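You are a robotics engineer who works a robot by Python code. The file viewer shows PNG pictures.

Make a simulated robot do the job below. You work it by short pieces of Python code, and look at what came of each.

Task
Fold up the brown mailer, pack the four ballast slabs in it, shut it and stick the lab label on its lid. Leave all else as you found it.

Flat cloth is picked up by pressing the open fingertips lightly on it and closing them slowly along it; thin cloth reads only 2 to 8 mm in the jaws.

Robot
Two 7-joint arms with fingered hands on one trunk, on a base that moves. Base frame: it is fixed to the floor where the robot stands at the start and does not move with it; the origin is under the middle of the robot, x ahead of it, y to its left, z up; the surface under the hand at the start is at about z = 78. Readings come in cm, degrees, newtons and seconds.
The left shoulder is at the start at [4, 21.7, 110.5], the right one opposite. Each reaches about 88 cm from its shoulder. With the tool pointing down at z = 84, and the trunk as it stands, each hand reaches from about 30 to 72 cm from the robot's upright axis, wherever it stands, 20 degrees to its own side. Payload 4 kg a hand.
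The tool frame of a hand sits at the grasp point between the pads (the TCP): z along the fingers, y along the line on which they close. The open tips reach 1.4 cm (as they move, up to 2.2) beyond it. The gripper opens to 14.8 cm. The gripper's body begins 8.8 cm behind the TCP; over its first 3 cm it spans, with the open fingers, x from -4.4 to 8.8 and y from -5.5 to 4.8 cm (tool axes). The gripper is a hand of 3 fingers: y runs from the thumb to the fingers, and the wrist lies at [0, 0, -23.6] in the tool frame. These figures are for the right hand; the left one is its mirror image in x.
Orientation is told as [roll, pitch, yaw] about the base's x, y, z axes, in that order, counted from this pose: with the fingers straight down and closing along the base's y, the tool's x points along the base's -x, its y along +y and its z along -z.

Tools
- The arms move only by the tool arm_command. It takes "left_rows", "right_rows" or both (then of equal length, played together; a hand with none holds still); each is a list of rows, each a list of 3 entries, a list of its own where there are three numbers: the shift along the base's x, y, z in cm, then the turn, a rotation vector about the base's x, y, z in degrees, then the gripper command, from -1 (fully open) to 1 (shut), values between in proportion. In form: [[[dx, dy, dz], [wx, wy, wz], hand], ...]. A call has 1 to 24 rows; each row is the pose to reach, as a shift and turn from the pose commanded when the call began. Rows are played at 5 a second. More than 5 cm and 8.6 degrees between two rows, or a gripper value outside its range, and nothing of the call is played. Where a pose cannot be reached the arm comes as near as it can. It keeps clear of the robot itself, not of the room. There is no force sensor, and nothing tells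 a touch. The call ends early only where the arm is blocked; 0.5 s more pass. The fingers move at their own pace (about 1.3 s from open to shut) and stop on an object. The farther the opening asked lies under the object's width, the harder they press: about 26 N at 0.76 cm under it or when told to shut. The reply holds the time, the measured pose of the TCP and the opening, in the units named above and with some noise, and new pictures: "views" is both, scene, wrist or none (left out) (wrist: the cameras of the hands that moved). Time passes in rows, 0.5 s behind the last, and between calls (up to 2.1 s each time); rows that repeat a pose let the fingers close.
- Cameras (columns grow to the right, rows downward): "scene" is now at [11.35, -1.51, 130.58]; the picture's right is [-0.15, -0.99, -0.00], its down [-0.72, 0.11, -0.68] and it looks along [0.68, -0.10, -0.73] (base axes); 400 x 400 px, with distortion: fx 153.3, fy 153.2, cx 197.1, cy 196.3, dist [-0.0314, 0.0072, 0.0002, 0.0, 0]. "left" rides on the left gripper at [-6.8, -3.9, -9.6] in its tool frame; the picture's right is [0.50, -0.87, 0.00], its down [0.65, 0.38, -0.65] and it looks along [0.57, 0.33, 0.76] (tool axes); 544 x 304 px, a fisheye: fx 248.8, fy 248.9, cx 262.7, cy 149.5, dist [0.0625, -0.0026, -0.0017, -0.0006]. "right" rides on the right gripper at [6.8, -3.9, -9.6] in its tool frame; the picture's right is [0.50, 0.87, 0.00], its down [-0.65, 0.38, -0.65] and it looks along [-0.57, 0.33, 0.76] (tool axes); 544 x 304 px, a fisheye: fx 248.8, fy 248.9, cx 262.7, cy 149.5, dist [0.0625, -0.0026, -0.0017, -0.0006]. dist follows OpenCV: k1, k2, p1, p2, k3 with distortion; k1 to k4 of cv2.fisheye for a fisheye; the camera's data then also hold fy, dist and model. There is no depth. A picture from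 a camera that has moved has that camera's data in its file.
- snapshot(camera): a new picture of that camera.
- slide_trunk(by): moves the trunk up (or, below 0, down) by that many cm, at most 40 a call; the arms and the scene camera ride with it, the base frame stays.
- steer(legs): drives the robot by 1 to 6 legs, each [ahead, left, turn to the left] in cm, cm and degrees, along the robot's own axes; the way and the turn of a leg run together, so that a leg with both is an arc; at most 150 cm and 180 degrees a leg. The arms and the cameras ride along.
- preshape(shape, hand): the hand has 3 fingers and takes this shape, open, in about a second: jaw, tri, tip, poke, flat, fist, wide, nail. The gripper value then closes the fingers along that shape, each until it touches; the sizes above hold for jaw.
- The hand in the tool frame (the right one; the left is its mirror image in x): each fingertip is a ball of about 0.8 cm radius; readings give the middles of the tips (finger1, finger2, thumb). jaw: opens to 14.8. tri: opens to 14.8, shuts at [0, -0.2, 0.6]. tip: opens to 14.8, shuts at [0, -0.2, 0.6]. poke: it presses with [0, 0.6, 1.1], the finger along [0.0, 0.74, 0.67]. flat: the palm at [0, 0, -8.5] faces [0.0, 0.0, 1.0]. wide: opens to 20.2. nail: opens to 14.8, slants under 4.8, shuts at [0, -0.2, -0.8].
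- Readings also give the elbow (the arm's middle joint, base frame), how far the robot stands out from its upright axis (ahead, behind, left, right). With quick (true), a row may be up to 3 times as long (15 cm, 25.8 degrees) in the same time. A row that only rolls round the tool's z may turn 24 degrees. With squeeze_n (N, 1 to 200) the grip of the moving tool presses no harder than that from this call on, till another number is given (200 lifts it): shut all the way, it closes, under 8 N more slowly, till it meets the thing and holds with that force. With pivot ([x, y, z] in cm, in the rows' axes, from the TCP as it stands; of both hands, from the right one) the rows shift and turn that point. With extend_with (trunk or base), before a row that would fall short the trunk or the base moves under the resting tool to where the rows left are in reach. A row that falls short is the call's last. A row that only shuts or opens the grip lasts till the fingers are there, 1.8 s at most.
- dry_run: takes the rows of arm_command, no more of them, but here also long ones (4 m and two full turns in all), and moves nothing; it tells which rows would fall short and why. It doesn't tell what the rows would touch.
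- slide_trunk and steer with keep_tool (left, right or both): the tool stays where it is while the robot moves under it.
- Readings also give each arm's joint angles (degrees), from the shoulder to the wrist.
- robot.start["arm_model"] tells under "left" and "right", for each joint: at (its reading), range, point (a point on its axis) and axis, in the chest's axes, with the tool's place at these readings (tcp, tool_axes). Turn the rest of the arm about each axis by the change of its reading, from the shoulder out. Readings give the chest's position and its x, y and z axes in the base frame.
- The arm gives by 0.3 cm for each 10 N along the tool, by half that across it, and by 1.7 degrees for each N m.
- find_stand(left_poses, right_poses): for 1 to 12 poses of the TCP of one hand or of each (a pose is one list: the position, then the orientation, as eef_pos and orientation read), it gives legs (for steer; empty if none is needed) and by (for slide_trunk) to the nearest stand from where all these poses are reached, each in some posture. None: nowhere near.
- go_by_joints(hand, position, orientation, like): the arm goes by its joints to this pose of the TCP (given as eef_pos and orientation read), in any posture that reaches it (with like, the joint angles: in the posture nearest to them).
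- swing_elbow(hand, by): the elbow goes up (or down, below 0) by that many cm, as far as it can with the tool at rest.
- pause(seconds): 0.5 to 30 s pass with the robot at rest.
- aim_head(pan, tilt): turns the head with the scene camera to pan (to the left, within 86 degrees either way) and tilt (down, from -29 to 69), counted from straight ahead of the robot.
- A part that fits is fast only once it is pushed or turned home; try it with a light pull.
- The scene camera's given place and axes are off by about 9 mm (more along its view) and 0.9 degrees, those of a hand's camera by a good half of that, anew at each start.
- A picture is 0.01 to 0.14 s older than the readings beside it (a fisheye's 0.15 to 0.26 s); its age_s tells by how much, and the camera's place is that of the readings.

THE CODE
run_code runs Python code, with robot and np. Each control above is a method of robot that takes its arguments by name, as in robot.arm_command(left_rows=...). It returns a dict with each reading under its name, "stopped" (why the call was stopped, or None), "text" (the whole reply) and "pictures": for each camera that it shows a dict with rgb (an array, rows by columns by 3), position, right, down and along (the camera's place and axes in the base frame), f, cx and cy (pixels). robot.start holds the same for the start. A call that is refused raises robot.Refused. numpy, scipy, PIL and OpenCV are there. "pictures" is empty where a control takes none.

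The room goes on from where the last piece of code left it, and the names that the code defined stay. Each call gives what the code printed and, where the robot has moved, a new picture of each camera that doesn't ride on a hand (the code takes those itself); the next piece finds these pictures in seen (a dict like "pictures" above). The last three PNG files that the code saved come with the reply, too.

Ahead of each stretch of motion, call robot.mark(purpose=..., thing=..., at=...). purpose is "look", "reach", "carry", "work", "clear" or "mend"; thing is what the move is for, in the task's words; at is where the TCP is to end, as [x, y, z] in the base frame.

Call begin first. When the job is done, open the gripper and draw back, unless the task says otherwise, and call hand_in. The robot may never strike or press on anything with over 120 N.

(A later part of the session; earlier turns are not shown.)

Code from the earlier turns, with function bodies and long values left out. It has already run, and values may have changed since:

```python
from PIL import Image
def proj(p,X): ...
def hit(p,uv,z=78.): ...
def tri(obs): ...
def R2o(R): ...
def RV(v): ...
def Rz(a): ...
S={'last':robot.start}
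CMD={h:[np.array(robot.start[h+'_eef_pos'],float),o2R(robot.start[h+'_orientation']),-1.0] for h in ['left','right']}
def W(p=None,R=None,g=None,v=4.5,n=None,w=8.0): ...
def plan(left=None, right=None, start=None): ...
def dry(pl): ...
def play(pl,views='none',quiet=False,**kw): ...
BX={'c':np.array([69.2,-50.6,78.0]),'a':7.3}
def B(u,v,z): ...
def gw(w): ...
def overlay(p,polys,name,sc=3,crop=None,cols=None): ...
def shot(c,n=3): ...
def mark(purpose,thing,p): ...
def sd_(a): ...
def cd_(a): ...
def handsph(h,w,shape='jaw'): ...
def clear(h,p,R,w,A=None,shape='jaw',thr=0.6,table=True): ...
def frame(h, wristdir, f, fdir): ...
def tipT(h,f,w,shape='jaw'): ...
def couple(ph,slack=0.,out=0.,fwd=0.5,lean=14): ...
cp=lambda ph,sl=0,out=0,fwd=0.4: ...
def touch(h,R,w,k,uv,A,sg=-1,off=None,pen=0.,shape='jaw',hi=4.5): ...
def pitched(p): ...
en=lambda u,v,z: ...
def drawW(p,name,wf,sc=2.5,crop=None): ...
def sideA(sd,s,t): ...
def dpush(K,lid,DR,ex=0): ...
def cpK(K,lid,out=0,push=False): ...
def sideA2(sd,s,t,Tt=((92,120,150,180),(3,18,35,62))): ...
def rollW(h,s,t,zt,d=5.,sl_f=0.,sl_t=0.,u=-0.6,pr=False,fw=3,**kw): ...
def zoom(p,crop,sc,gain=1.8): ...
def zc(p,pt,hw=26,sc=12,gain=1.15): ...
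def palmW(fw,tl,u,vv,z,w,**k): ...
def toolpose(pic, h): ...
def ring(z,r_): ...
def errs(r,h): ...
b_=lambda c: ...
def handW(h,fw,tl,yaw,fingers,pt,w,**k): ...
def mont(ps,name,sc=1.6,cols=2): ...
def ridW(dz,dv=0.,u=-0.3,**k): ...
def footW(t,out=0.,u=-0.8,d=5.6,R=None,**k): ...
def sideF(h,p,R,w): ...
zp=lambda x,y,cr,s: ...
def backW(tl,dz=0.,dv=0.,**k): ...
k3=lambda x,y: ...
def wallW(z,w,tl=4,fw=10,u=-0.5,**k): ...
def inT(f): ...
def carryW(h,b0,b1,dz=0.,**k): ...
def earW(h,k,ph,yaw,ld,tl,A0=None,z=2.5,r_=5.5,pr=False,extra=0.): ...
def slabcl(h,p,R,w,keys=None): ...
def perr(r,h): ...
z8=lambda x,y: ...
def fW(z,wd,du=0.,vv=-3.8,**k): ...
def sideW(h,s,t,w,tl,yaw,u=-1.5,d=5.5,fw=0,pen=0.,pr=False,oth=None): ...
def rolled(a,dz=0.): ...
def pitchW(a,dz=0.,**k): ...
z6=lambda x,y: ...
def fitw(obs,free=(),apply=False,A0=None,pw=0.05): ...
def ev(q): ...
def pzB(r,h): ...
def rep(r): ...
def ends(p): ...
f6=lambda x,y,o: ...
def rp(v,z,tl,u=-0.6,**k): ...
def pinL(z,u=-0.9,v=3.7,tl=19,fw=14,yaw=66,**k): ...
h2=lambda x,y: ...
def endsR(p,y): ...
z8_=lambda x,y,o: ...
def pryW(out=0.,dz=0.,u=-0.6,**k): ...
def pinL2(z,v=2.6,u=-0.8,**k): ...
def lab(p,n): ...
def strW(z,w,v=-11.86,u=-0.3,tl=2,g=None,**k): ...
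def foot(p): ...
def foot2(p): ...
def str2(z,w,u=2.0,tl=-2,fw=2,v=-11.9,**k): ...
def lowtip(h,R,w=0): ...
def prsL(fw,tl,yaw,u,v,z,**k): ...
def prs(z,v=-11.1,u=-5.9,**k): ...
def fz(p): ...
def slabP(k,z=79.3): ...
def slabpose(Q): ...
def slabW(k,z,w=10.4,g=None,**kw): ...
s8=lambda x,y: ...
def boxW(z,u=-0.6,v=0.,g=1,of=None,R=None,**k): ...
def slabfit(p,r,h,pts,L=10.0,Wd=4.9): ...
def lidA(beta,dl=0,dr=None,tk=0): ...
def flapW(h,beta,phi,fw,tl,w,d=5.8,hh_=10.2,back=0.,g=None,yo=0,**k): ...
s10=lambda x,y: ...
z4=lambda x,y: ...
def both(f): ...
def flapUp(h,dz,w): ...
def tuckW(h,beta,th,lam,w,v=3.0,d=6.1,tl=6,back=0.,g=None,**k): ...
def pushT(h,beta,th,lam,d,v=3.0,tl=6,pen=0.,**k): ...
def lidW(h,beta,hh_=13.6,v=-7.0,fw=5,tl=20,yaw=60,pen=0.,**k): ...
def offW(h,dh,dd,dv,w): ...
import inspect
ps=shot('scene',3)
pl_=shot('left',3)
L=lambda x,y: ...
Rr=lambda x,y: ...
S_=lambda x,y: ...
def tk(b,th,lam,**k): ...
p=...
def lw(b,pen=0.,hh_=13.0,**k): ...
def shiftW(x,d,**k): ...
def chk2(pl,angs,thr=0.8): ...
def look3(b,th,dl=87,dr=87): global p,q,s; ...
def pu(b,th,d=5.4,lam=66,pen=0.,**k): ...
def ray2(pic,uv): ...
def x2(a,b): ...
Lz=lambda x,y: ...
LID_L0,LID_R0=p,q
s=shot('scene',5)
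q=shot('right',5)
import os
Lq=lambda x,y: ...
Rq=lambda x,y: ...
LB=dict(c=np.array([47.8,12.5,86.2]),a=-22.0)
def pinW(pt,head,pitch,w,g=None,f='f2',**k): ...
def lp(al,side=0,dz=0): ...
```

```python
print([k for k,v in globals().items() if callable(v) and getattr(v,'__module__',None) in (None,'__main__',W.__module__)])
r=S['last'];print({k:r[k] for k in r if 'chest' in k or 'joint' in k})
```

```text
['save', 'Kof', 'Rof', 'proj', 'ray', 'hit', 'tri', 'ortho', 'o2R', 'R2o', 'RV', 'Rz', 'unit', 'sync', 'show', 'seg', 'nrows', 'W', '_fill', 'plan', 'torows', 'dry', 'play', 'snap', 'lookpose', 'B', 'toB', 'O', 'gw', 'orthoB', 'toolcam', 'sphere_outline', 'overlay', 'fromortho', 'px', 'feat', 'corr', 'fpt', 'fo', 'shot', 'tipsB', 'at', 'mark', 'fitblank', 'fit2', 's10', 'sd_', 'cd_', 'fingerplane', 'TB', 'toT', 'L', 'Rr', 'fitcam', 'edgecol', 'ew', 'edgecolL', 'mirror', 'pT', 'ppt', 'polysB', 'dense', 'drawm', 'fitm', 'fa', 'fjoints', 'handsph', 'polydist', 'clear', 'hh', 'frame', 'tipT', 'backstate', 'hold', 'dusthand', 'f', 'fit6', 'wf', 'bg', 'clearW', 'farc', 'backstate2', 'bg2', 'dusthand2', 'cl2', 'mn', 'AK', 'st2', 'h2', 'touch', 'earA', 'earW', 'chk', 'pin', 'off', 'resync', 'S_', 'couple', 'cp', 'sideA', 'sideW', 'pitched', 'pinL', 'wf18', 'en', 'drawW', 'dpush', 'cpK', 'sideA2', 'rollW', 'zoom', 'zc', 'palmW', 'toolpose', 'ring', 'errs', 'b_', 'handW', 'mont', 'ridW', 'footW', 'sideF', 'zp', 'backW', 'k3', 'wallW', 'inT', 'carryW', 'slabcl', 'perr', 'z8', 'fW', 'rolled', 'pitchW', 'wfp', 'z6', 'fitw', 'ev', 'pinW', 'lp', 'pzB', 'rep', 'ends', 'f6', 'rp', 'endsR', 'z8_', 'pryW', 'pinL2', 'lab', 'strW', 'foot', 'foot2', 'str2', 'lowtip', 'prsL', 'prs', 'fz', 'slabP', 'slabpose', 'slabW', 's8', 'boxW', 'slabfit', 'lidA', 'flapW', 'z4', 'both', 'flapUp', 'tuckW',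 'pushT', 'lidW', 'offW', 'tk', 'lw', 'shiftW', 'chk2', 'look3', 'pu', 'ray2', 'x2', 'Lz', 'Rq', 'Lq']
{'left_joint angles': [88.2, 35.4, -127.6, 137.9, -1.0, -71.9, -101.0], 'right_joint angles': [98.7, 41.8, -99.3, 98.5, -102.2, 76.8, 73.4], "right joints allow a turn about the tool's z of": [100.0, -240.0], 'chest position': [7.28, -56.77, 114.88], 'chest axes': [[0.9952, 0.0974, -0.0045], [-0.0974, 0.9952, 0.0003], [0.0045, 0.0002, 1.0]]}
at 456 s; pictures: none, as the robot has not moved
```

```python
AM={h:{k:np.array(v,float) for k,v in robot.start['arm_model'][h].items()} for h in ('left','right')}
from scipy.spatial.transform import Rotation as RO
def chest(r=None):
    r=r or S['last'];return np.array(r['chest position']),np.array(r['chest axes']).T
def fk(h,qq,ch=None,full=False):
    m=AM[h];R=np.eye(3);t=np.zeros(3);pts=[];axs=[]
    for i in range(7):
        pts.append(R@m['point'][i]+t);axs.append(R@m['axis'][i])
        a=m['axis'][i]/np.linalg.norm(m['axis'][i]);an=np.radians(qq[i]-m['at'][i]);Kx=np.array([[0,-a[2],a[1]],[a[2],0,-a[0]],[-a[1],a[0],0]])
        Ri=np.eye(3)+np.sin(an)*Kx+(1-np.cos(an))*Kx@Kx;o=m['point'][i]
        t=R@(o-Ri@o)+t;R=R@Ri
    c,C=ch or chest();p_=c+C@(R@m['tcp']+t);Rt=C@R@m['tool_axes'].T
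    if full: return p_,Rt,np.array(pts)@C.T+c,np.array(axs)@C.T
    return p_,Rt
r=S['last'];q0=np.array(r['left_joint angles']);pp,RR,pts,_=fk('left',q0,full=True);print(pp,r['left_eef_pos'],R2o(RR),r['left_orientation'],pts[3],r['left_elbow'])
def ik(h,p_,R,q_,ch=None,it=60,center=0.0):
    m=AM[h];lo,hi=m['range'][:,0]+1,m['range'][:,1]-1;qq=np.clip(np.array(q_,float),lo,hi)
    for i in range(it):
        a,Ra,pts,axs=fk(h,qq,ch,True);e=np.r_[p_-a,20*RO.from_matrix(R@Ra.T).as_rotvec()]
        if np.linalg.norm(e)<0.02 and (i>6 or not center): break
        J=np.c_[np.cross(axs,a-pts),20*axs].T;act=np.ones(7,bool)
        for k in range(3):
            Ja=J*act;Pi=Ja.T@np.linalg.inv(Ja@Ja.T+0.3*np.eye(6));dq=Pi@e
            if center and i<6:
                x=(qq-(lo+hi)/2)/((hi-lo)/2);dq=dq+(np.diag(act*1.)-Pi@Ja)@(-center*x**5)
            dq=np.degrees(dq);dq*=min(1,15/max(1e-9,np.abs(dq).max()));bad=((qq>=hi-1e-6)&(dq>0))|((qq<=lo+1e-6)&(dq<0))
            if not bad.any(): break
            act&=~bad
        qq=np.clip(qq+dq,lo,hi)
    return qq,float(np.linalg.norm(e))
def marg(h,qq): m=AM[h]['range'];return float(np.minimum(qq-m[:,0],m[:,1]-qq).min())
def sols(h,x,n=40,ch=None):
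    rng=np.random.default_rng(0);m=AM[h]['range'];out=[]
    for i in range(n):
        qq,e=ik(h,x['p'],x['R'],rng.uniform(m[:,0],m[:,1]),ch)
        if e<0.1: out.append(qq)
    return out
def best(h,x,ch=None):
    ss=sols(h,x,60,ch);gr={}
    for qq in ss:
        k=(int(qq[5]>0),int(qq[2]>0))
        if k not in gr or marg(h,qq)>marg(h,gr[k]): gr[k]=qq
    for k,qq in sorted(gr.items()): print('   ',k,np.round(qq).astype(int),'m',round(marg(h,qq)),'elb',np.round(fk(h,qq,ch,True)[2][3]))
for f_ in ('f2','th'):
  for head in (-22,-5):
    print(f_,head,'pick');best('left',pinW(lp(1.2),head,10,0.2,f=f_))
    print(f_,head,'place');best('left',pinW(B(-4,-2.3,11),head+16.6,25,0.2,f=f_))
```

```text
[ 51.6  -50.88  91.55] [52.08, -51.02, 91.36] [-61.82 -43.82  31.74] [-61.6, -43.6, 31.7] [ 37.71 -12.54 112.1 ] [37.55, -12.93, 112.37]
f2 -22 pick
    (0, 0) [  53   72 -110   33 -110  -90   21] m 31 elb [ 16.  -0. 106.]
    (0, 1) [  33   45   65   33  107 -121   66] m 31 elb [20. -6. 96.]
    (1, 0) [  51   72 -105   33   14   90  149] m 23 elb [ 16.  -0. 105.]
    (1, 1) [ 60  47 126  33 109 137 129] m 21 elb [ 25.  -5. 102.]
f2 -22 place
    (0, 0) [  71    6 -100  110   41 -114 -107] m 29 elb [ 43. -31. 102.]
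    (1, 0) [ 58   7 -86 110 137 114 -18] m 27 elb [ 40. -30.  96.]
f2 -5 pick
    (0, 0) [  79   83 -136   68  -97  -61  -14] m 11 elb [ 11.   2. 111.]
    (0, 1) [  29   28   75   68   96 -113   78] m 51 elb [ 22. -14.  88.]
    (1, 0) [  52   84 -102   68   45   56  137] m 35 elb [ 10.   2. 110.]
    (1, 1) [ 69  34 123  68 109 144 120] m 20 elb [ 33. -10. 103.]
f2 -5 place
    (0, 0) [  57   -4  -84  100   43 -138 -103] m 19 elb [ 39. -37.  95.]
    (1, 0) [ 64  -3 -93 100 126 140 -19] m 20 elb [ 42. -37.  99.]
th -22 pick
    (0, 0) [  50   72 -104   33 -114  -89  -98] m 31 elb [ 16.  -0. 105.]
    (0, 1) [  24   49   43   33  127 -108  -60] m 31 elb [17. -5. 96.]
    (1, 0) [ 18  65 -19  33 -44  85  48] m 31 elb [ 13.  -1. 100.]
    (1, 1) [ 17  57  14  33 -80  93  54] m 31 elb [14. -3. 97.]
th -22 place
    (0, 0) [  75    5 -104  110   44 -114  139] m 28 elb [ 44. -31. 105.]
    (1, 0) [  31   -3  -55  110  126  101 -167] m 5 elb [ 29. -37.  85.]
th -5 pick
    (0, 0) [  54   84 -105   68 -105  -56 -133] m 39 elb [ 10.   2. 110.]
    (0, 1) [  9  36  52  68 112 -83 -49] m 52 elb [ 13. -11.  88.]
    (1, 0) [ 14  84 -58  68  37  51  23] m 63 elb [  8.   1. 109.]
    (1, 1) [ -1  45  38  68 -89  64  87] m 65 elb [ 8. -8. 90.]
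th -5 place
    (0, 0) [  69   -4  -97  100   58 -139  154] m 18 elb [ 43. -37. 101.]
    (1, 0) [  22  -19  -47  100  102  101 -169] m 3 elb [ 25. -47.  84.]
at 456 s; pictures: none, as the robot has not moved
```

```python
def trace(h,rows,q_,center=0.3,pr=3):
    qq=np.array(q_,float);mm=999
    for i,(p_,R,g) in enumerate(rows):
        qq,e=ik(h,p_,R,qq,center=center);mm=min(mm,marg(h,qq))
        if pr and (i%pr==0 or i==len(rows)-1): print('  ',i,np.round(p_),np.round(qq).astype(int),round(e,2),np.round(fk(h,qq,None,True)[2][3]))
    return qq,mm
head=-20
go=[pinW((55,-33,96),-28,18,1.5),pinW((52,-10,97),(head-28)/2,16,3),pinW(lp(-5.5,-3,6),head,14,3.5),pinW(lp(-4,0,0.5),head,8,3.5),pinW(lp(1.2),head,8,3.5)]
pl=plan(left=go)
for c in (0,0.3):
    print(c);trace('left',pl['left'],q0,c,2)
# joint-linear path to the look pose
x=pinW(lp(-6,0,4),-18,14,3.5);qg,e=ik('left',x['p'],x['R'],[60,72,-110,50,-100,-80,10]);print(qg,e)
for t in np.linspace(0,1,9):
    a,Ra,pts,_=fk('left',q0+(qg-q0)*t,None,True);print(np.round(a),np.round(Ra[:,2],2),np.round(pts[3]),np.round(pts[6]))
```

```text
0
   0 [ 52. -47.  92.] [  92   40 -130  139   -2  -68 -103] 0.0 [ 36. -10. 114.]
   2 [ 54. -40.  95.] [ 100   52 -136  139  -10  -58 -107] 0.0 [ 30.  -5. 117.]
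   4 [ 55. -33.  97.] [ 109   63 -142  135  -17  -45 -112] 0.0 [ 24.  -1. 119.]
   6 [ 54. -25.  97.] [ 116   77 -146  130  -29  -25 -116] 0.0 [ 15.   1. 117.]
   8 [ 53. -17.  97.] [ 123   90 -145  122  -49   -4 -110] 0.02 [  8.   2. 114.]
   10 [ 52. -10.  98.] [ 127   98 -143  111  -30   15 -142] 0.02 [  4.   1. 111.]
   12 [48. -3. 96.] [ 130  106 -141  100  -34   33 -152] 0.0 [  0.   0. 108.]
   14 [45.  5. 95.] [ 133  109 -141   85  -35   50 -163] 0.0 [ -1.  -0. 106.]
   16 [41. 12. 93.] [ 148  112 -146   65  -48   71 -171] 0.15 [  1.  -1. 103.]
   18 [44. 14. 87.] [ 169  125 -146   58  -70   77 -171] 2.59 [ 4. -4. 95.]
   20 [48. 12. 87.] [ 169  129 -146   65  -69   70 -171] 5.09 [ 4. -5. 93.]
0.3
   0 [ 52. -47.  92.] [  83   45 -118  139    2  -64 -115] 0.0 [ 34.  -8. 110.]
   2 [ 54. -40.  95.] [  82   59 -111  139    1  -52 -130] 0.0 [ 27.  -3. 111.]
   4 [ 55. -33.  97.] [  85   70 -110  135   -1  -39 -138] 0.0 [ 20.  -0. 112.]
   6 [ 54. -25.  97.] [  84   82 -108  130   -9  -21 -141] 0.0 [ 13.   2. 113.]
   8 [ 53. -17.  97.] [  73   90  -96  122  -50   -4 -109] 0.0 [  8.   2. 114.]
   10 [ 52. -10.  98.] [  38   95  -64  111 -144  -16   -7] 0.0 [  6.   2. 116.]
   12 [48. -3. 96.] [  15  101  -54  100 -127  -39  -10] 0.0 [  6.   2. 120.]
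   14 [45.  5. 95.] [   1  102  -51   85 -118  -60   -3] 0.0 [  7.   2. 120.]
   16 [41. 12. 93.] [  -7   96  -47   64 -117  -77   11] 0.0 [  7.   2. 116.]
   18 [44. 14. 87.] [  19   75  -55   35 -133  -89   26] 0.0 [ 11.   0. 104.]
   20 [48. 12. 87.] [  37   74  -78   38 -127  -83   20] 0.0 [ 14.   0. 105.]
[  67.56   87.87 -116.85   51.74 -122.96  -79.22   17.65] 0.004829279788050174
[ 52. -51.  92.] [ 0.74 -0.58 -0.34] [ 38. -13. 112.] [ 38. -40.  98.]
[ 59. -44.  94.] [ 0.89 -0.44 -0.12] [ 35.  -9. 111.] [ 43. -36.  96.]
[ 64. -35.  96.] [ 0.94 -0.32  0.09] [ 32.  -7. 110.] [ 47. -29.  94.]
[ 65. -26.  98.] [ 0.93 -0.25  0.25] [ 28.  -4. 109.] [ 48. -21.  93.]
[ 64. -17.  98.] [ 0.9  -0.26  0.34] [ 24.  -2. 109.] [ 48. -12.  92.]
[61. -9. 98.] [ 0.89 -0.31  0.34] [ 20.  -0. 109.] [45. -4. 92.]
[57. -1. 96.] [ 0.9  -0.37  0.23] [ 16.   1. 110.] [40.  5. 92.]
[50.  6. 93.] [ 0.93 -0.38  0.02] [ 12.   2. 111.] [34. 13. 93.]
[42. 15. 91.] [ 0.92 -0.3  -0.24] [  8.   2. 112.] [25. 20. 95.]
at 456 s; pictures: none, as the robot has not moved
```

```python
def prcl(p_,R,w):
    # clearance of the left hand to the dispenser with label (box), and height of lowest part
    sp=handsph('left',w);C=np.array([p_+R@c for _,c,_ in sp]);rad=np.array([s_[2] for s_ in sp]);Lc=(C-LB['c'])@Rz(LB['a'])
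    def bx(lo,hi): d_=np.linalg.norm(np.maximum(0,np.maximum(np.array(lo)-Lc,Lc-np.array(hi))),axis=1)-rad;return round(float(d_.min()),1),sp[d_.argmin()][0]
    return dict(pr=bx((2.8,-5.8,-9),(14.4,5.8,0)),lab=bx((0,-3.7,-.02),(11.2,3.7,.02)),low=round(float((C[:,2]-rad).min()),1))
HD=-17
xg=pinW(lp(-5.5,-1,9),HD,12,0.0)
for like in ([55,78,-100,52,-110,-76,5],):
    qg,e=ik('left',xg['p'],xg['R'],like);print(np.round(qg),e)
    for t in np.linspace(0,1,13):
        a,Ra,pts,_=fk('left',q0+(qg-q0)*t,None,True);print(np.round(a),np.round(Ra[:,2],2),np.round(pts[6]),prcl(a,Ra,0),clear('left',a,Ra,0,lidA(90,88,88,89),thr=4))
st={'left':[xg['p'],xg['R'],1]}
pl=plan(left=[pinW(lp(-4.5,0,3),HD,10,3.5),pinW(lp(-3,0,0.3),HD,8,3.5),pinW(lp(1.2),HD,8,3.5)],start=st)
trace('left',pl['left'],qg,0,1)
for p_,R,g in pl['left']: print(prcl(p_,R,(1-g)*7.4))
```

```text
[  62.   95. -101.   63. -133.  -70.   18.] 0.004063119023444516
[ 52. -51.  92.] [ 0.74 -0.58 -0.34] [ 38. -40.  98.] {'pr': (41.8, 'wrist'), 'lab': (43.8, 'wrist'), 'low': 88.2} {}
[ 57. -47.  94.] [ 0.85 -0.51 -0.17] [ 41. -38.  97.] {'pr': (38.3, 'wrist'), 'lab': (40.3, 'wrist'), 'low': 89.9} {}
[ 60. -42.  96.] [ 0.91 -0.42 -0.01] [ 44. -34.  96.] {'pr': (34.2, 'wrist'), 'lab': (36.2, 'wrist'), 'low': 91.0} {}
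[ 63. -36.  98.] [ 0.93 -0.35  0.13] [ 46. -30.  96.] {'pr': (29.6, 'wrist'), 'lab': (31.6, 'wrist'), 'low': 89.6} {}
[ 64. -30. 100.] [ 0.92 -0.3   0.25] [ 47. -25.  95.] {'pr': (24.7, 'wrist'), 'lab': (26.7, 'wrist'), 'low': 88.3} {}
[ 64. -24. 101.] [ 0.9  -0.28  0.33] [ 47. -19.  95.] {'pr': (19.5, 'wrist'), 'lab': (21.6, 'wrist'), 'low': 87.3} {}
[ 63. -19. 101.] [ 0.88 -0.29  0.38] [ 47. -13.  94.] {'pr': (14.4, 'wrist'), 'lab': (16.5, 'wrist'), 'low': 86.6} {}
[ 61. -13. 101.] [ 0.86 -0.32  0.39] [45. -8. 94.] {'pr': (10.0, 'wrist'), 'lab': (11.6, 'wrist'), 'low': 86.4} {}
[ 58.  -8. 101.] [ 0.87 -0.36  0.35] [43. -2. 94.] {'pr': (8.0, 'wrist'), 'lab': (8.3, 'wrist'), 'low': 86.7} {}
[56. -3. 99.] [ 0.88 -0.39  0.26] [40.  4. 95.] {'pr': (7.4, 'body'), 'lab': (8.5, 'wrist'), 'low': 87.7} {}
[52.  2. 98.] [ 0.91 -0.4   0.13] [35.  9. 96.] {'pr': (6.6, 'f2L3'), 'lab': (7.0, 'body'), 'low': 89.4} {}
[47.  8. 97.] [ 0.93 -0.36 -0.03] [31. 14. 97.] {'pr': (7.3, 'f2L2'), 'lab': (6.1, 'f2L2'), 'low': 91.8} {}
[42. 14. 96.] [ 0.94 -0.29 -0.21] [25. 19. 99.] {'pr': (11.1, 'f2tip'), 'lab': (9.3, 'f2tip'), 'low': 91.4} {}
   0 [42. 14. 93.] [  60   90 -106   57 -124  -75   15] 0.0 [  7.   2. 113.]
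   1 [43. 14. 90.] [  56   85 -110   50 -114  -82   14] 0.0 [ 10.   2. 111.]
   2 [45. 14. 87.] [  51   79 -111   44 -104  -87   13] 0.01 [ 12.   1. 108.]
   3 [48. 12. 87.] [  55   76 -111   46 -108  -80   10] 0.0 [ 14.   1. 108.]
{'pr': (8.5, 'f2tip'), 'lab': (6.3, 'f2tip'), 'low': 88.0}
{'pr': (6.9, 'f2tip'), 'lab': (4.2, 'f2tip'), 'low': 84.6}
{'pr': (5.0, 'thtip'), 'lab': (2.5, 'thtip'), 'low': 81.7}
{'pr': (1.1, 'f2tip'), 'lab': (1.1, 'f2tip'), 'low': 81.4}
at 456 s; pictures: none, as the robot has not moved
```

```python
def jrows(h,qa,qb,pa,Ra_,xb,n,gs):
    # rows along the joint-linear path, with the model's end errors blended out
    A0=fk(h,qa);A1_=fk(h,qb);out=[]
    for i,t in enumerate(np.linspace(0,1,n+1)[1:]):
        a,R=fk(h,qa+(qb-qa)*t);a=a+(1-t)*(pa-A0[0])+t*(xb['p']-A1_[0])
        R=RV((1-t)*RO.from_matrix(Ra_@A0[1].T).as_rotvec(degrees=True)+t*RO.from_matrix(xb['R']@A1_[1].T).as_rotvec(degrees=True))@R
        out.append([a,R,float(np.interp(t,*gs))])
    return out
def steps(rows,p0,R0_):
    P=[p0]+[x[0] for x in rows];Rs=[R0_]+[x[1] for x in rows]
    return round(max(np.linalg.norm(P[i+1]-P[i]) for i in range(len(rows))),2),round(max(np.degrees(RO.from_matrix(Rs[i+1]@Rs[i].T).magnitude()) for i in range(len(rows))),2)
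rows=jrows('left',q0,qg,CMD['left'][0],CMD['left'][1],xg,19,([0,0.5,0.9,1],[1,1,gw(3.5),gw(3.5)]));print(steps(rows,CMD['left'][0],CMD['left'][1]))
d=dry({'left':rows+pl['left']})
```

```text
(np.float64(5.32), np.float64(8.5))
23 rows; every row is in reach
left fingertips at the last pose, as now bent (base frame): [[49.3, 12.5, 87.1], [48.9, 12.1, 86.1], [48.9, 11.5, 87.1]]
at 456 s; pictures: scene
```

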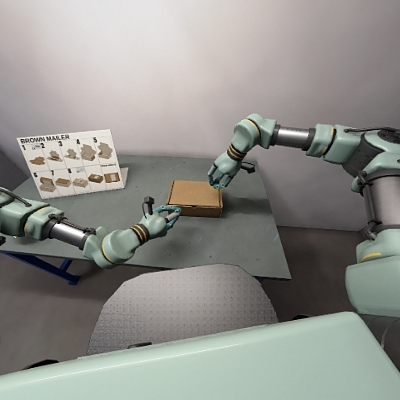

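```python
def thin(rows,p0,R0_,v=4.5,w=7.8):
    P=[p0]+[x[0] for x in rows];Rs=[R0_]+[x[1] for x in rows]
    c=np.r_[0,np.cumsum([max(np.linalg.norm(P[i+1]-P[i])/v,np.degrees(RO.from_matrix(Rs[i+1]@Rs[i].T).magnitude())/w) for i in range(len(rows))])]
    n=int(np.ceil(c[-1]));return [rows[max(0,int(np.argmin(abs(c-c[-1]*k/n)))-1)] for k in range(1,n+1)]
rows=thin(jrows('left',q0,qg,CMD['left'][0],CMD['left'][1],xg,400,([0,0.5,0.9,1],[1,1,gw(3.5),gw(3.5)])),*CMD['left'][:2]);print(len(rows),steps(rows,*CMD['left'][:2]))
d=dry({'left':rows+pl['left']})
if 'every row' in d['text']:
    mark('reach','lab label',lp(1.2));r=play({'left':rows+[rows[-1]]})
    pA=shot('left',4);Image.fromarray(zoom(pA,(0,0,544,304),2,1.0)).save('l.png')
```

```text
18 (np.float64(4.46), np.float64(7.7))
22 rows; every row is in reach
left fingertips at the last pose, as now bent (base frame): [[49.3, 12.5, 87.1], [48.9, 12.1, 86.1], [48.9, 11.5, 87.1]]
t 460.5 stopped None
  left [41.73 13.89 95.22] [-67.3, -57.6, 53.0] w 3.58 err [-0.07  0.1  -0.3 ] 0.6 ('J', [79.5, 95.4, -115.6, 61.9, -136.9, -70.8, 20.9], 'elb', [4.24, 1.23, 113.76])
  right [ 62.9  -66.32  95.  ] [5.7, -20.0, 54.5] w 0.0 err [ 0.04 -0.07 -0.02] 0.2 ('J', [100.4, 41.6, -101.5, 98.2, -100.4, 75.3, 73.4], 'elb', [43.58, -97.06, 119.24])
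at 461 s; pictures: scene, l.png
```

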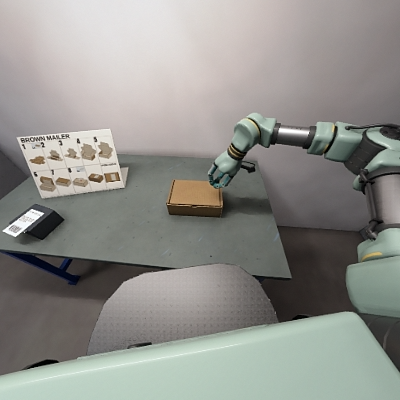

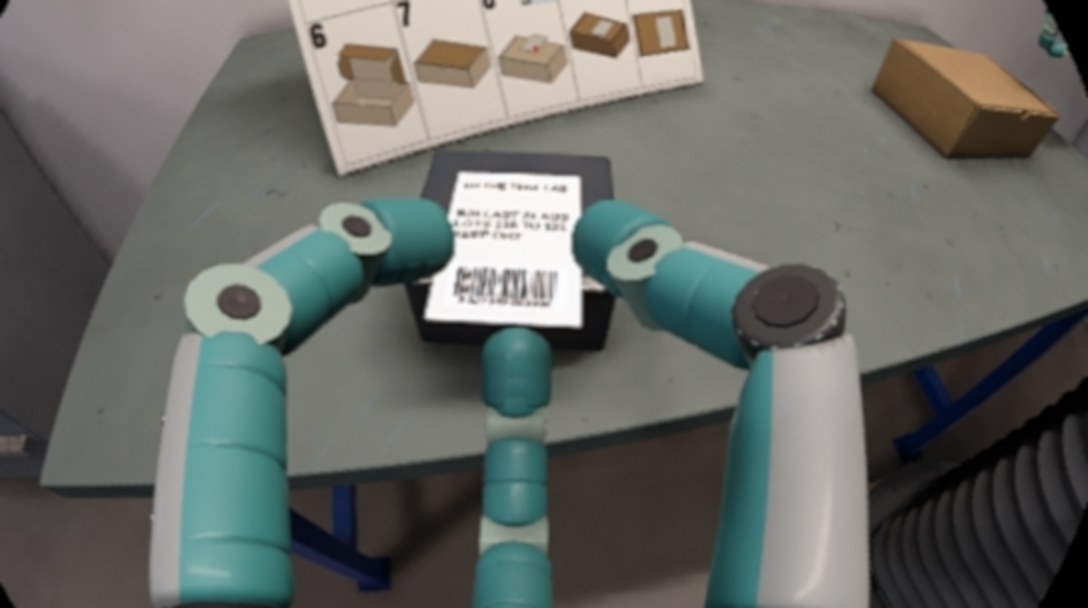

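```python
Image.fromarray(zoom(pA,(195,70,320,185),9,1.0)).save('l.png')
Image.fromarray(zoom(pA,(235,0,360,55),10,1.2)).save('s.png')
Image.fromarray(zoom(pA,(425,10,544,90),9,1.5)).save('r.png')
```

```text
at 461 s; pictures: l.png, s.png, r.png
```

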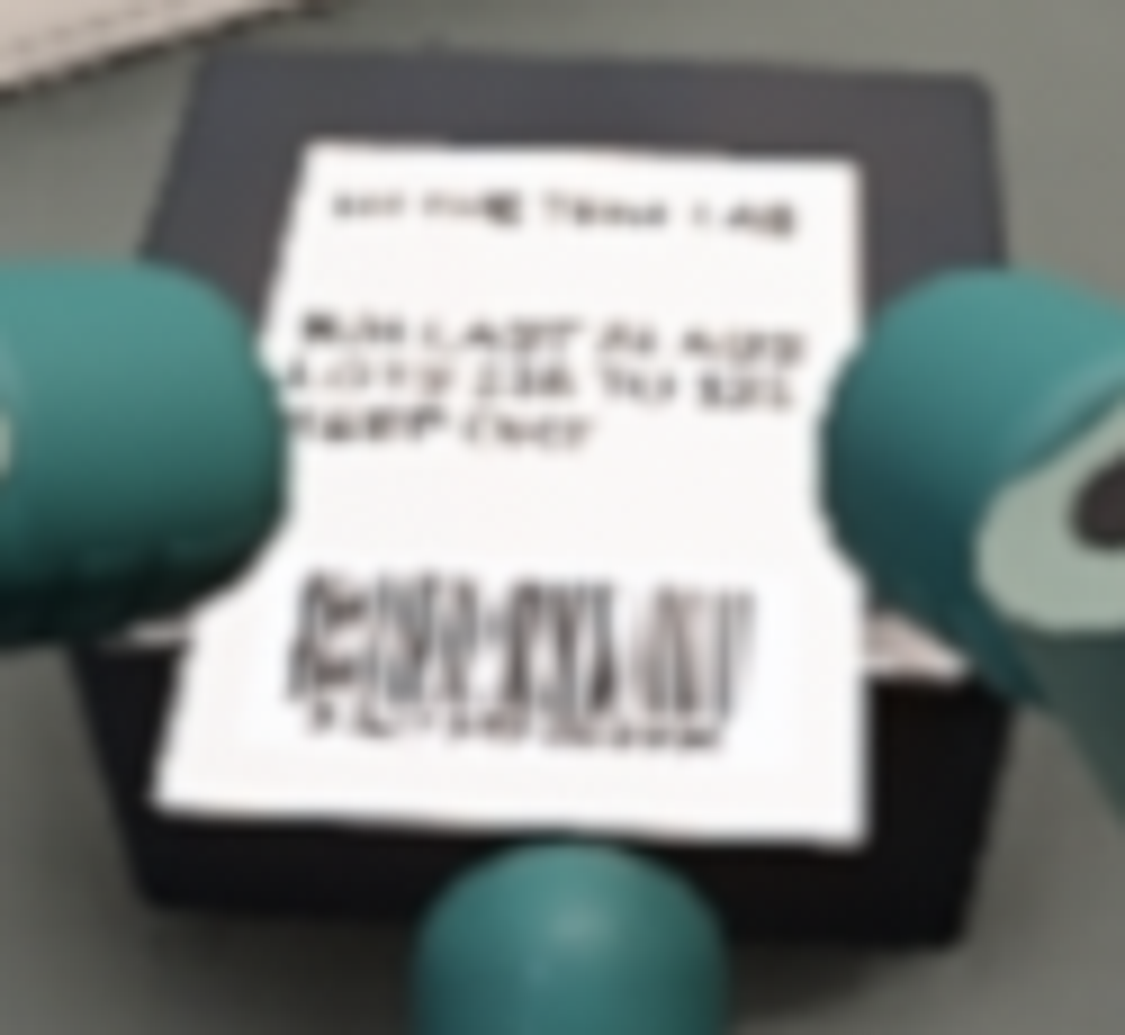

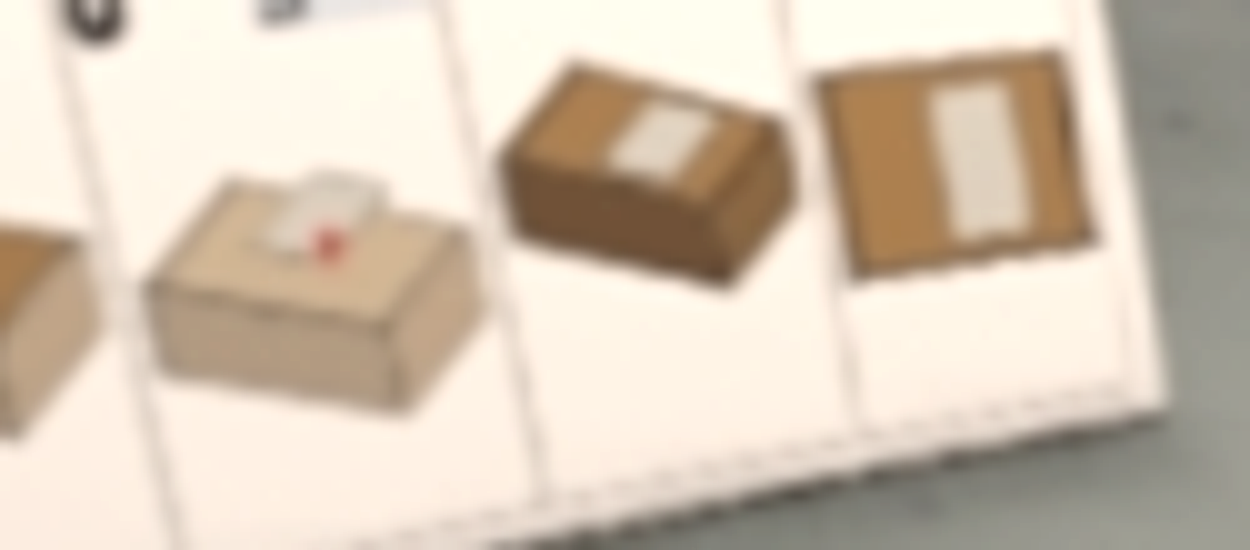

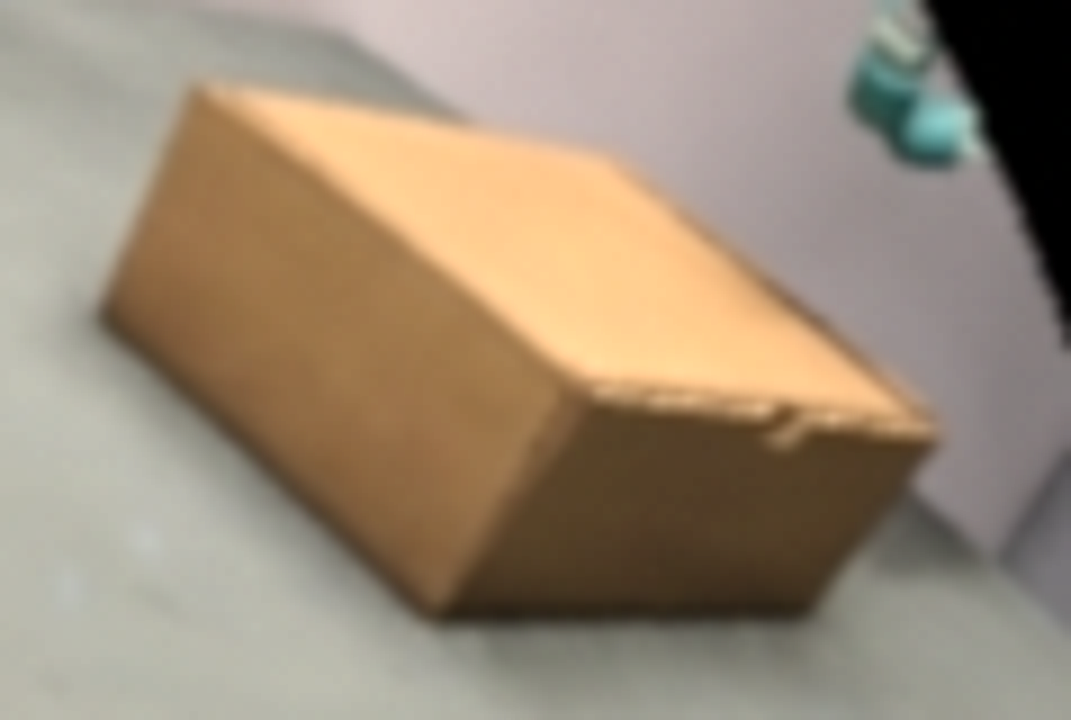

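```python
La=lambda x,y:(195+x/9-.5,70+y/9-.5)
Lq=lambda x,y:(x/11-.5,155+y/11-.5);Sq=lambda x,y:(x/14-.5,190+y/14-.5)
cs={'farL':((308,143),None,(425,252)),'farR':((860,160),(215,428),(598,322)),'nearR':((866,842),(275,945),(190,657)),'nearL':((152,805),(28,840),(3,570))}
for k,(a,b,c) in cs.items():
    print(k,'hit86.2',hit(pA,La(*a),86.2)[0],'tri scene',tri([(pA,La(*a)),(ps,Sq(*c))]),'tri left',tri([(pA,La(*a)),(pl_,Lq(*b))]) if b else '')
print('bottom front',hit(pA,La(148,905),78.)[0],hit(pA,La(962,945),78.)[0],'bar',hit(pA,La(960,682),86.0)[0],hit(pA,La(130,640),86.0)[0])
print('top far',hit(pA,La(205,55),86.1)[0],hit(pA,La(992,78),86.1)[0])
```

```text
farL hit86.2 [58.82 12.74 86.2 ] tri scene (array([60.04, 12.6 , 85.39]), [0.09709694542042967, 0.09709694542042657]) tri left 
farR hit86.2 [56.22  5.66 86.2 ] tri scene (array([57.08,  5.28, 85.51]), [0.0320856752266491, 0.0320856752266763]) tri left (array([56.93,  5.35, 85.62]), [0.019282833862462875, 0.019282833862477148])
nearR hit86.2 [45.77  9.66 86.2 ] tri scene (array([46.4 ,  9.34, 85.27]), [0.04549695625883544, 0.04549695625883902]) tri left (array([46.08,  9.55, 85.79]), [0.05922405731642081, 0.05922405731643018])
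nearL hit86.2 [48.39 16.63 86.2 ] tri scene (array([49.25, 16.67, 85.21]), [0.08632584957119027, 0.08632584957119502]) tri left (array([48.77, 16.72, 85.92]), [0.15410496641312024, 0.15410496641311713])
bottom front [52.84 17.29 78.  ] [48.74  6.24 78.  ] bar [47.58  7.84 86.  ] [50.87 16.49 86.  ]
top far [61.53 13.74 86.1 ] [57.62  3.06 86.1 ]
at 461 s; pictures: none, as the robot has not moved
```

```python
LB=dict(c=np.array([47.55,13.05,85.6]),a=-20.5)
pl=plan(left=[pinW(lp(-4.6,-0.4,4.5),HD,11,3.5),pinW(lp(-3.4,0,1.0),HD,9,3.5),pinW(lp(-1.8,0,0.1),HD,8,3.3),W(n=1)])
d=dry({'left':pl['left']+plan(left=[pinW(lp(1.1),HD,8,3.0)],start={'left':pl['left'][-1]})['left']})
if 'every row' in d['text']:
    r=play(pl);pB=shot('left',4)
    def labpoly(z=0): return [lp(0,-3.85,z),lp(11.6,-3.85,z),lp(11.6,3.85,z),lp(0,3.85,z),lp(0,-3.85,z)]
    def dl(P): return np.concatenate([np.linspace(P[i],P[i+1],20) for i in range(len(P)-1)])
    overlay(pB,[proj(pB,dl(labpoly()))],'l.png',2.5,None)
```

```text
6 rows; every row is in reach
left fingertips at the last pose, as now bent (base frame): [[49.5, 14.8, 87.4], [48.3, 12.8, 83.6], [48.2, 10.6, 87.4]]
t 462.0 stopped None
  left [45.29 13.92 86.38] [-74.5, -59.0, 59.5] w 3.1 err [-0.09  0.09 -0.01] 0.2 ('J', [57.7, 75.6, -124.7, 40.7, -94.7, -91.6, 13.9], 'elb', [13.71, 0.37, 107.29])
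  right [ 62.88 -66.33  95.03] [5.7, -20.0, 54.5] w 0.0 err [ 0.02 -0.08  0.01] 0.2 ('J', [100.4, 41.6, -101.5, 98.3, -100.4, 75.3, 73.5], 'elb', [43.58, -97.06, 119.24])
at 462 s; pictures: scene, l.png
```

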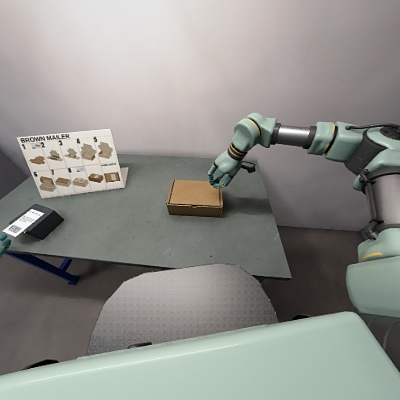

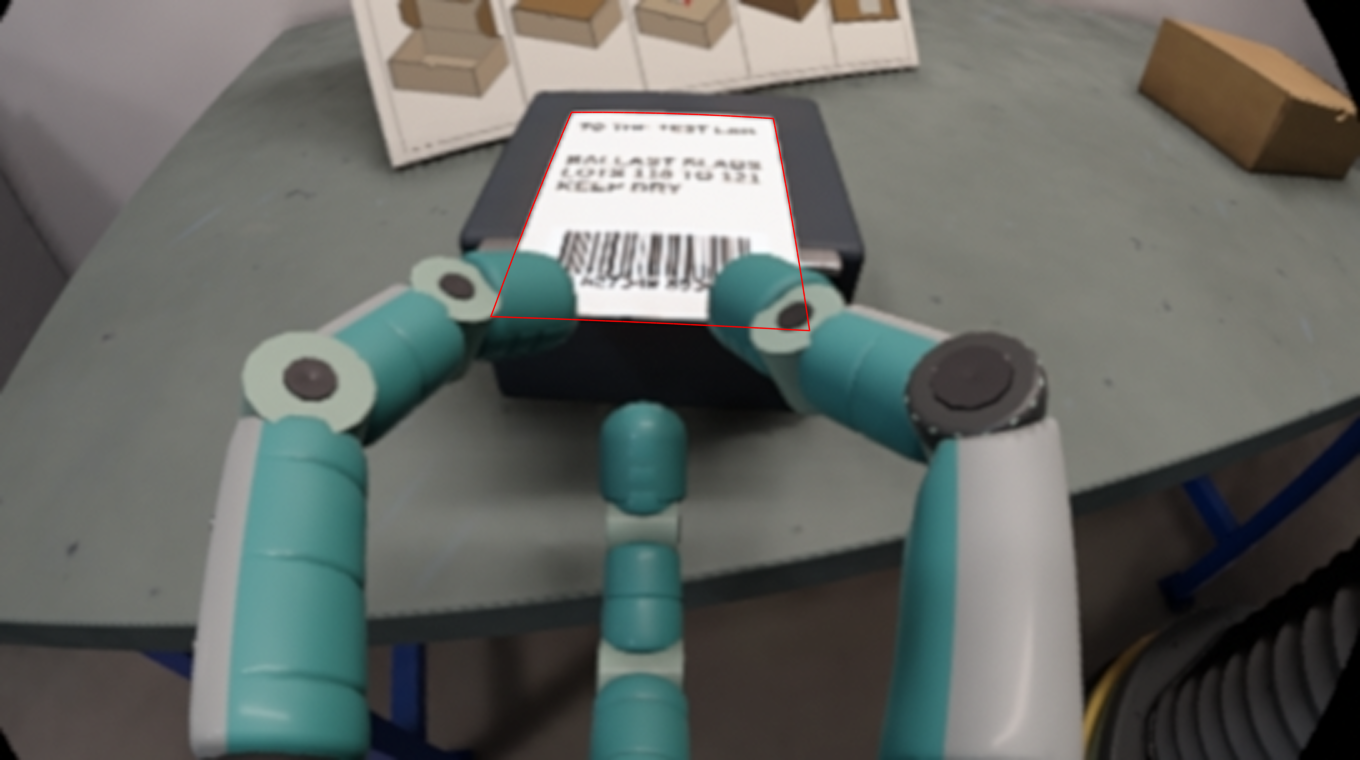

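```python
xp=pinW(lp(1.1),HD,8,0.8,g=gw(3.1))
pl=plan(left=[pinW(lp(-0.2),HD,8,2.2,g=gw(3.1)),xp,W(n=1),W(g=1,n=1),W(n=1)])
mark('reach','lab label',xp['p']);r=play(pl,squeeze_n=8)
print(r['left_fingertips'])
pC=shot('left',3);overlay(pC,[proj(pC,dl(labpoly()))],'l.png',2.5,None)
```

```text
t 464.4 stopped None
  left [48.16 12.75 85.93] [-74.4, -58.8, 59.3] w 0.0 err [ 0.11 -0.08 -0.05] 0.3 ('J', [59.9, 73.5, -124.7, 41.0, -96.7, -87.5, 12.2], 'elb', [15.1, 0.03, 106.92])
  right [ 62.91 -66.33  94.99] [5.7, -20.1, 54.4] w 0.0 err [ 0.05 -0.08 -0.03] 0.4 ('J', [100.4, 41.6, -101.5, 98.3, -100.4, 75.3, 73.5], 'elb', [43.58, -97.06, 119.24])
[[-0.7, 0.36, 0.46], [0.77, 0.51, 0.59], [-0.1, -0.7, 0.58]]
at 464 s; pictures: scene, l.png
```

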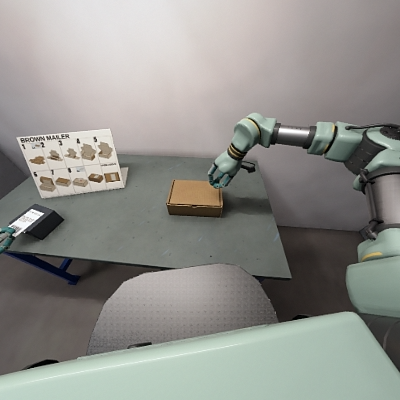

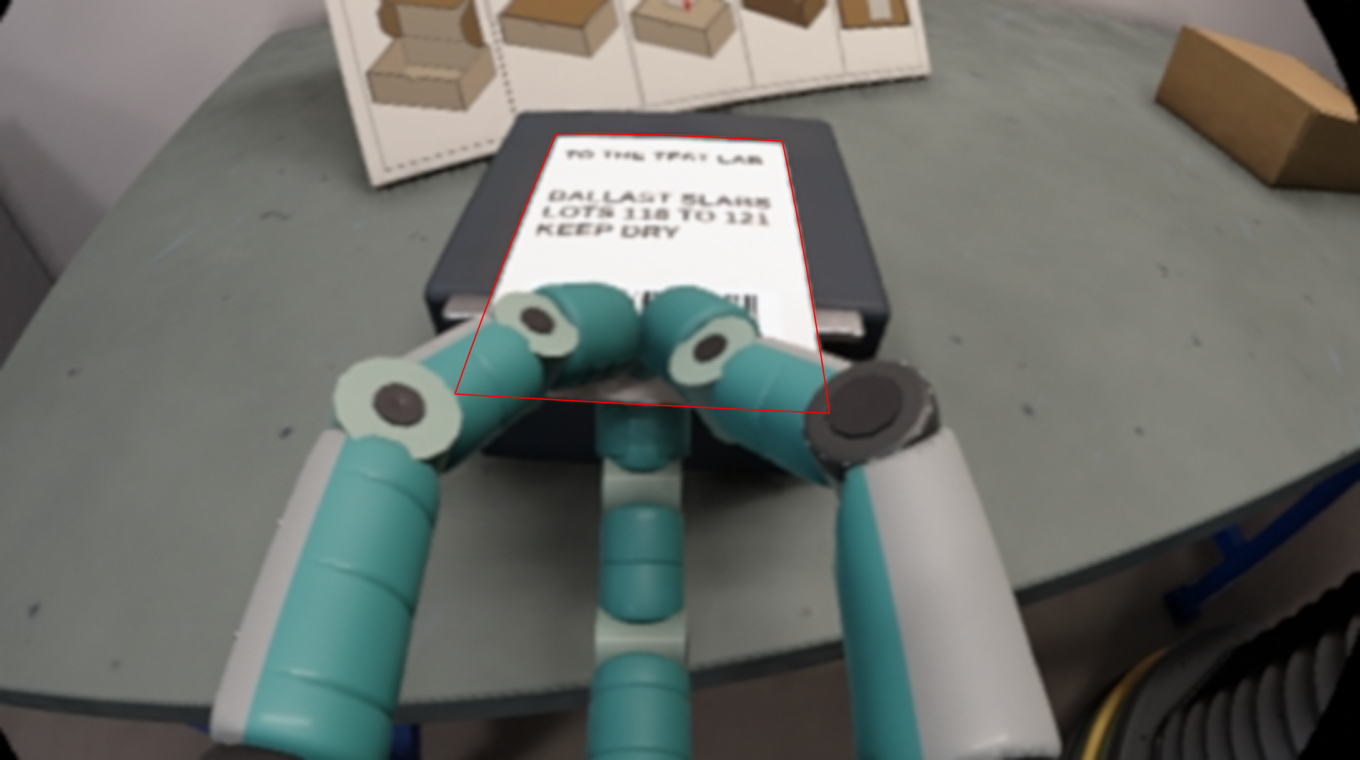

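```python
pl=plan(left=[pinW(lp(0.9,0,0.6),HD,8,0.8,g=1),pinW(lp(0.5,0,1.6),HD,8,0.8,g=1),pinW(lp(0.0,0,3.0),HD,8,0.8,g=1),pinW(lp(-0.4,0,4.8),HD,8,0.8,g=1),W(n=1)])
d=dry(pl)
if 'every row' in d['text']:
    mark('carry','lab label',pl['left'][-1][0]);r=play(pl);print(r['left_fingertips'])
    pD=shot('left',3);overlay(pD,[proj(pD,dl(labpoly())),proj(pD,dl(labpoly())+lp(-1.5,0,4.8)-lp(0))],'l.png',2.5,None)
    s=shot('scene',4);Image.fromarray(zoom(s,(0,185,75,255),14,1.2)).save('s.png')
    q=shot('right',4);Image.fromarray(zoom(q,(275,195,365,265),11,1.2)).save('r.png')
```

```text
5 rows; every row is in reach
left fingertips at the last pose, as now bent (base frame): [[47.4, 13.9, 91.1], [47.1, 13.3, 89.7], [47.1, 12.7, 91.0]]
t 465.8 stopped None
  left [46.88 13.42 90.66] [-74.2, -58.9, 59.3] w 0.0 err [ 0.23  0.07 -0.12] 0.2 ('J', [72.4, 82.1, -125.6, 51.1, -110.4, -79.9, 12.1], 'elb', [11.77, 1.29, 110.91])
  right [ 62.89 -66.33  95.01] [5.7, -20.1, 54.4] w 0.0 err [ 0.03 -0.08 -0.01] 0.4 ('J', [100.4, 41.6, -101.5, 98.2, -100.4, 75.3, 73.4], 'elb', [43.58, -97.06, 119.24])
[[-0.7, 0.36, 0.46], [0.67, 0.49, 0.61], [0.04, -0.62, 0.62]]
at 466 s; pictures: scene, l.png, s.png, r.png
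```

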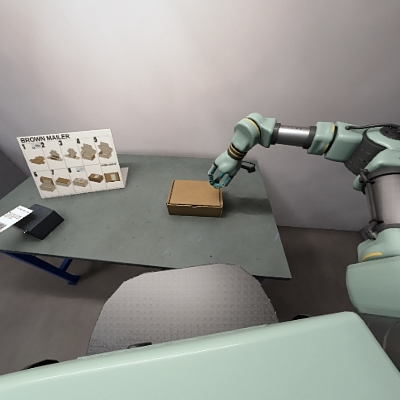

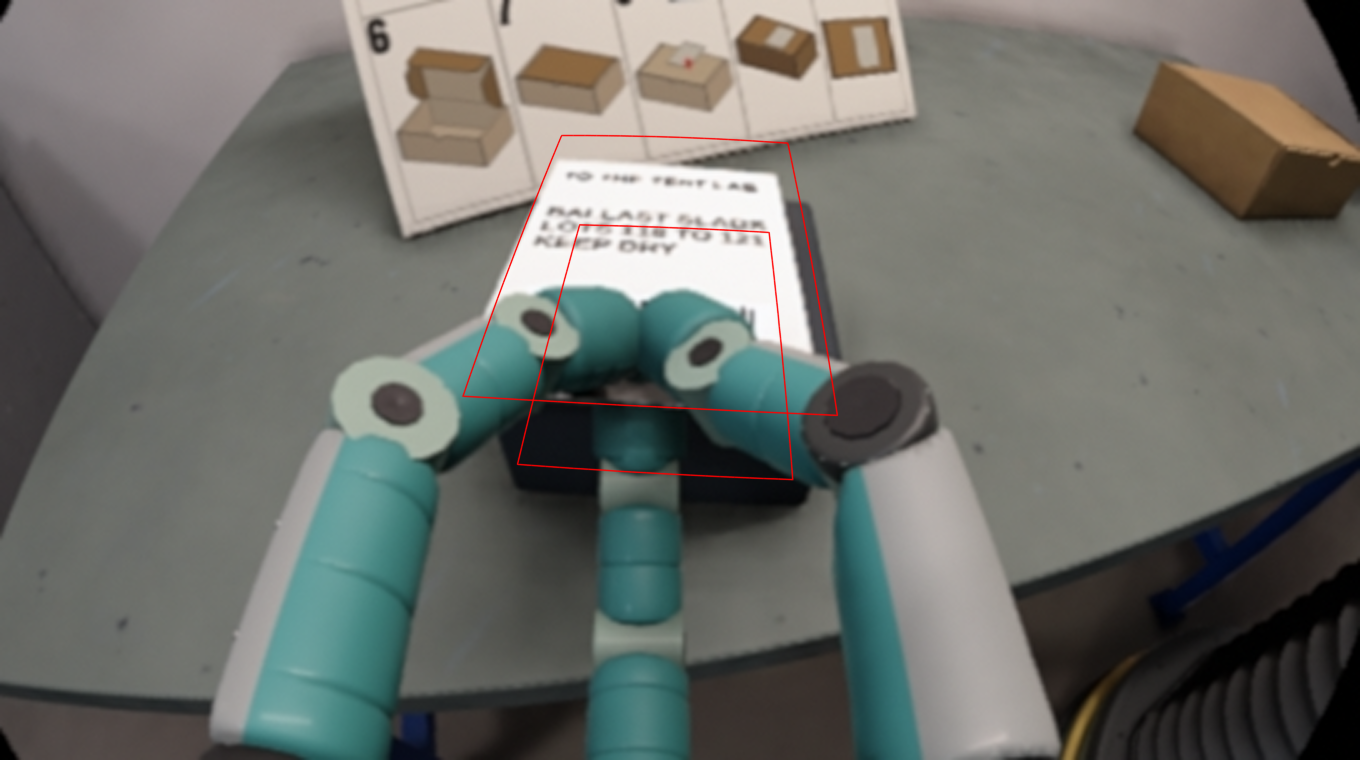

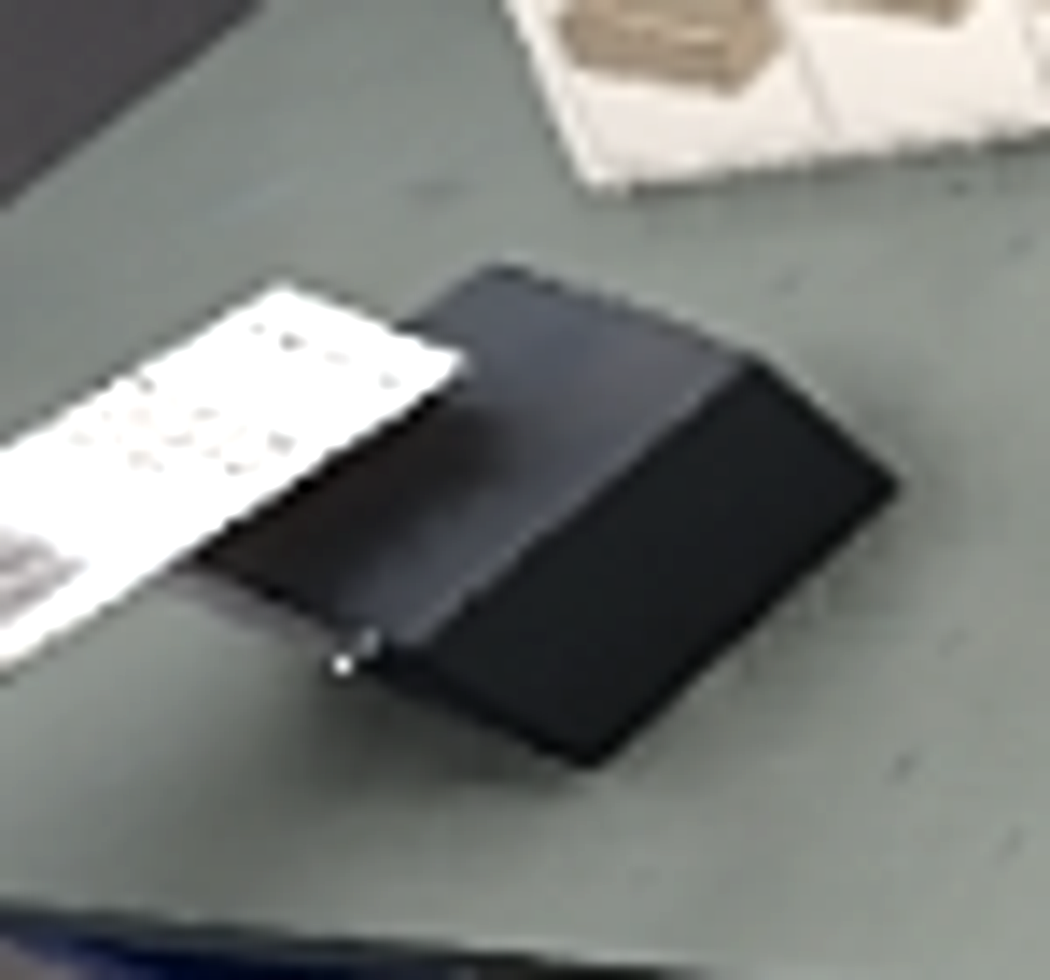

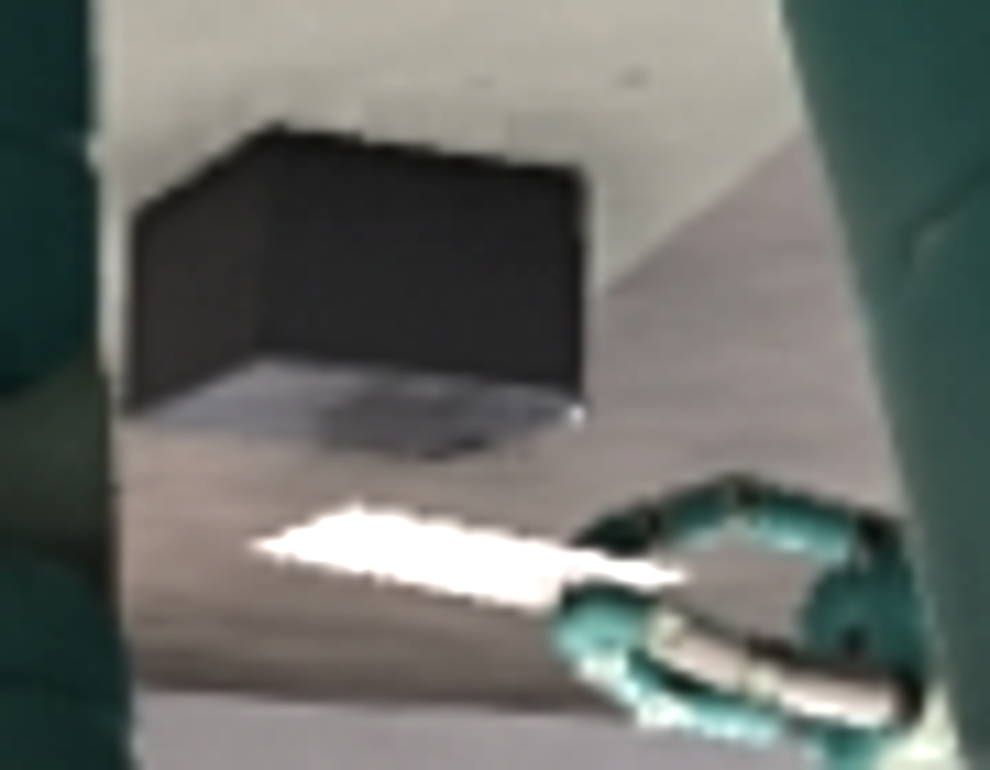

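```python
Image.fromarray(zoom(pD,(180,55,340,175),7,1.0)).save('l.png')
Image.fromarray(zoom(LID_L0,(100,0,375,160),4,1.4)).save('s.png')
Image.fromarray(zoom(q,(115,0,380,175),4,1.2)).save('r.png')
```

```text
at 466 s; pictures: l.png, s.png, r.png
```

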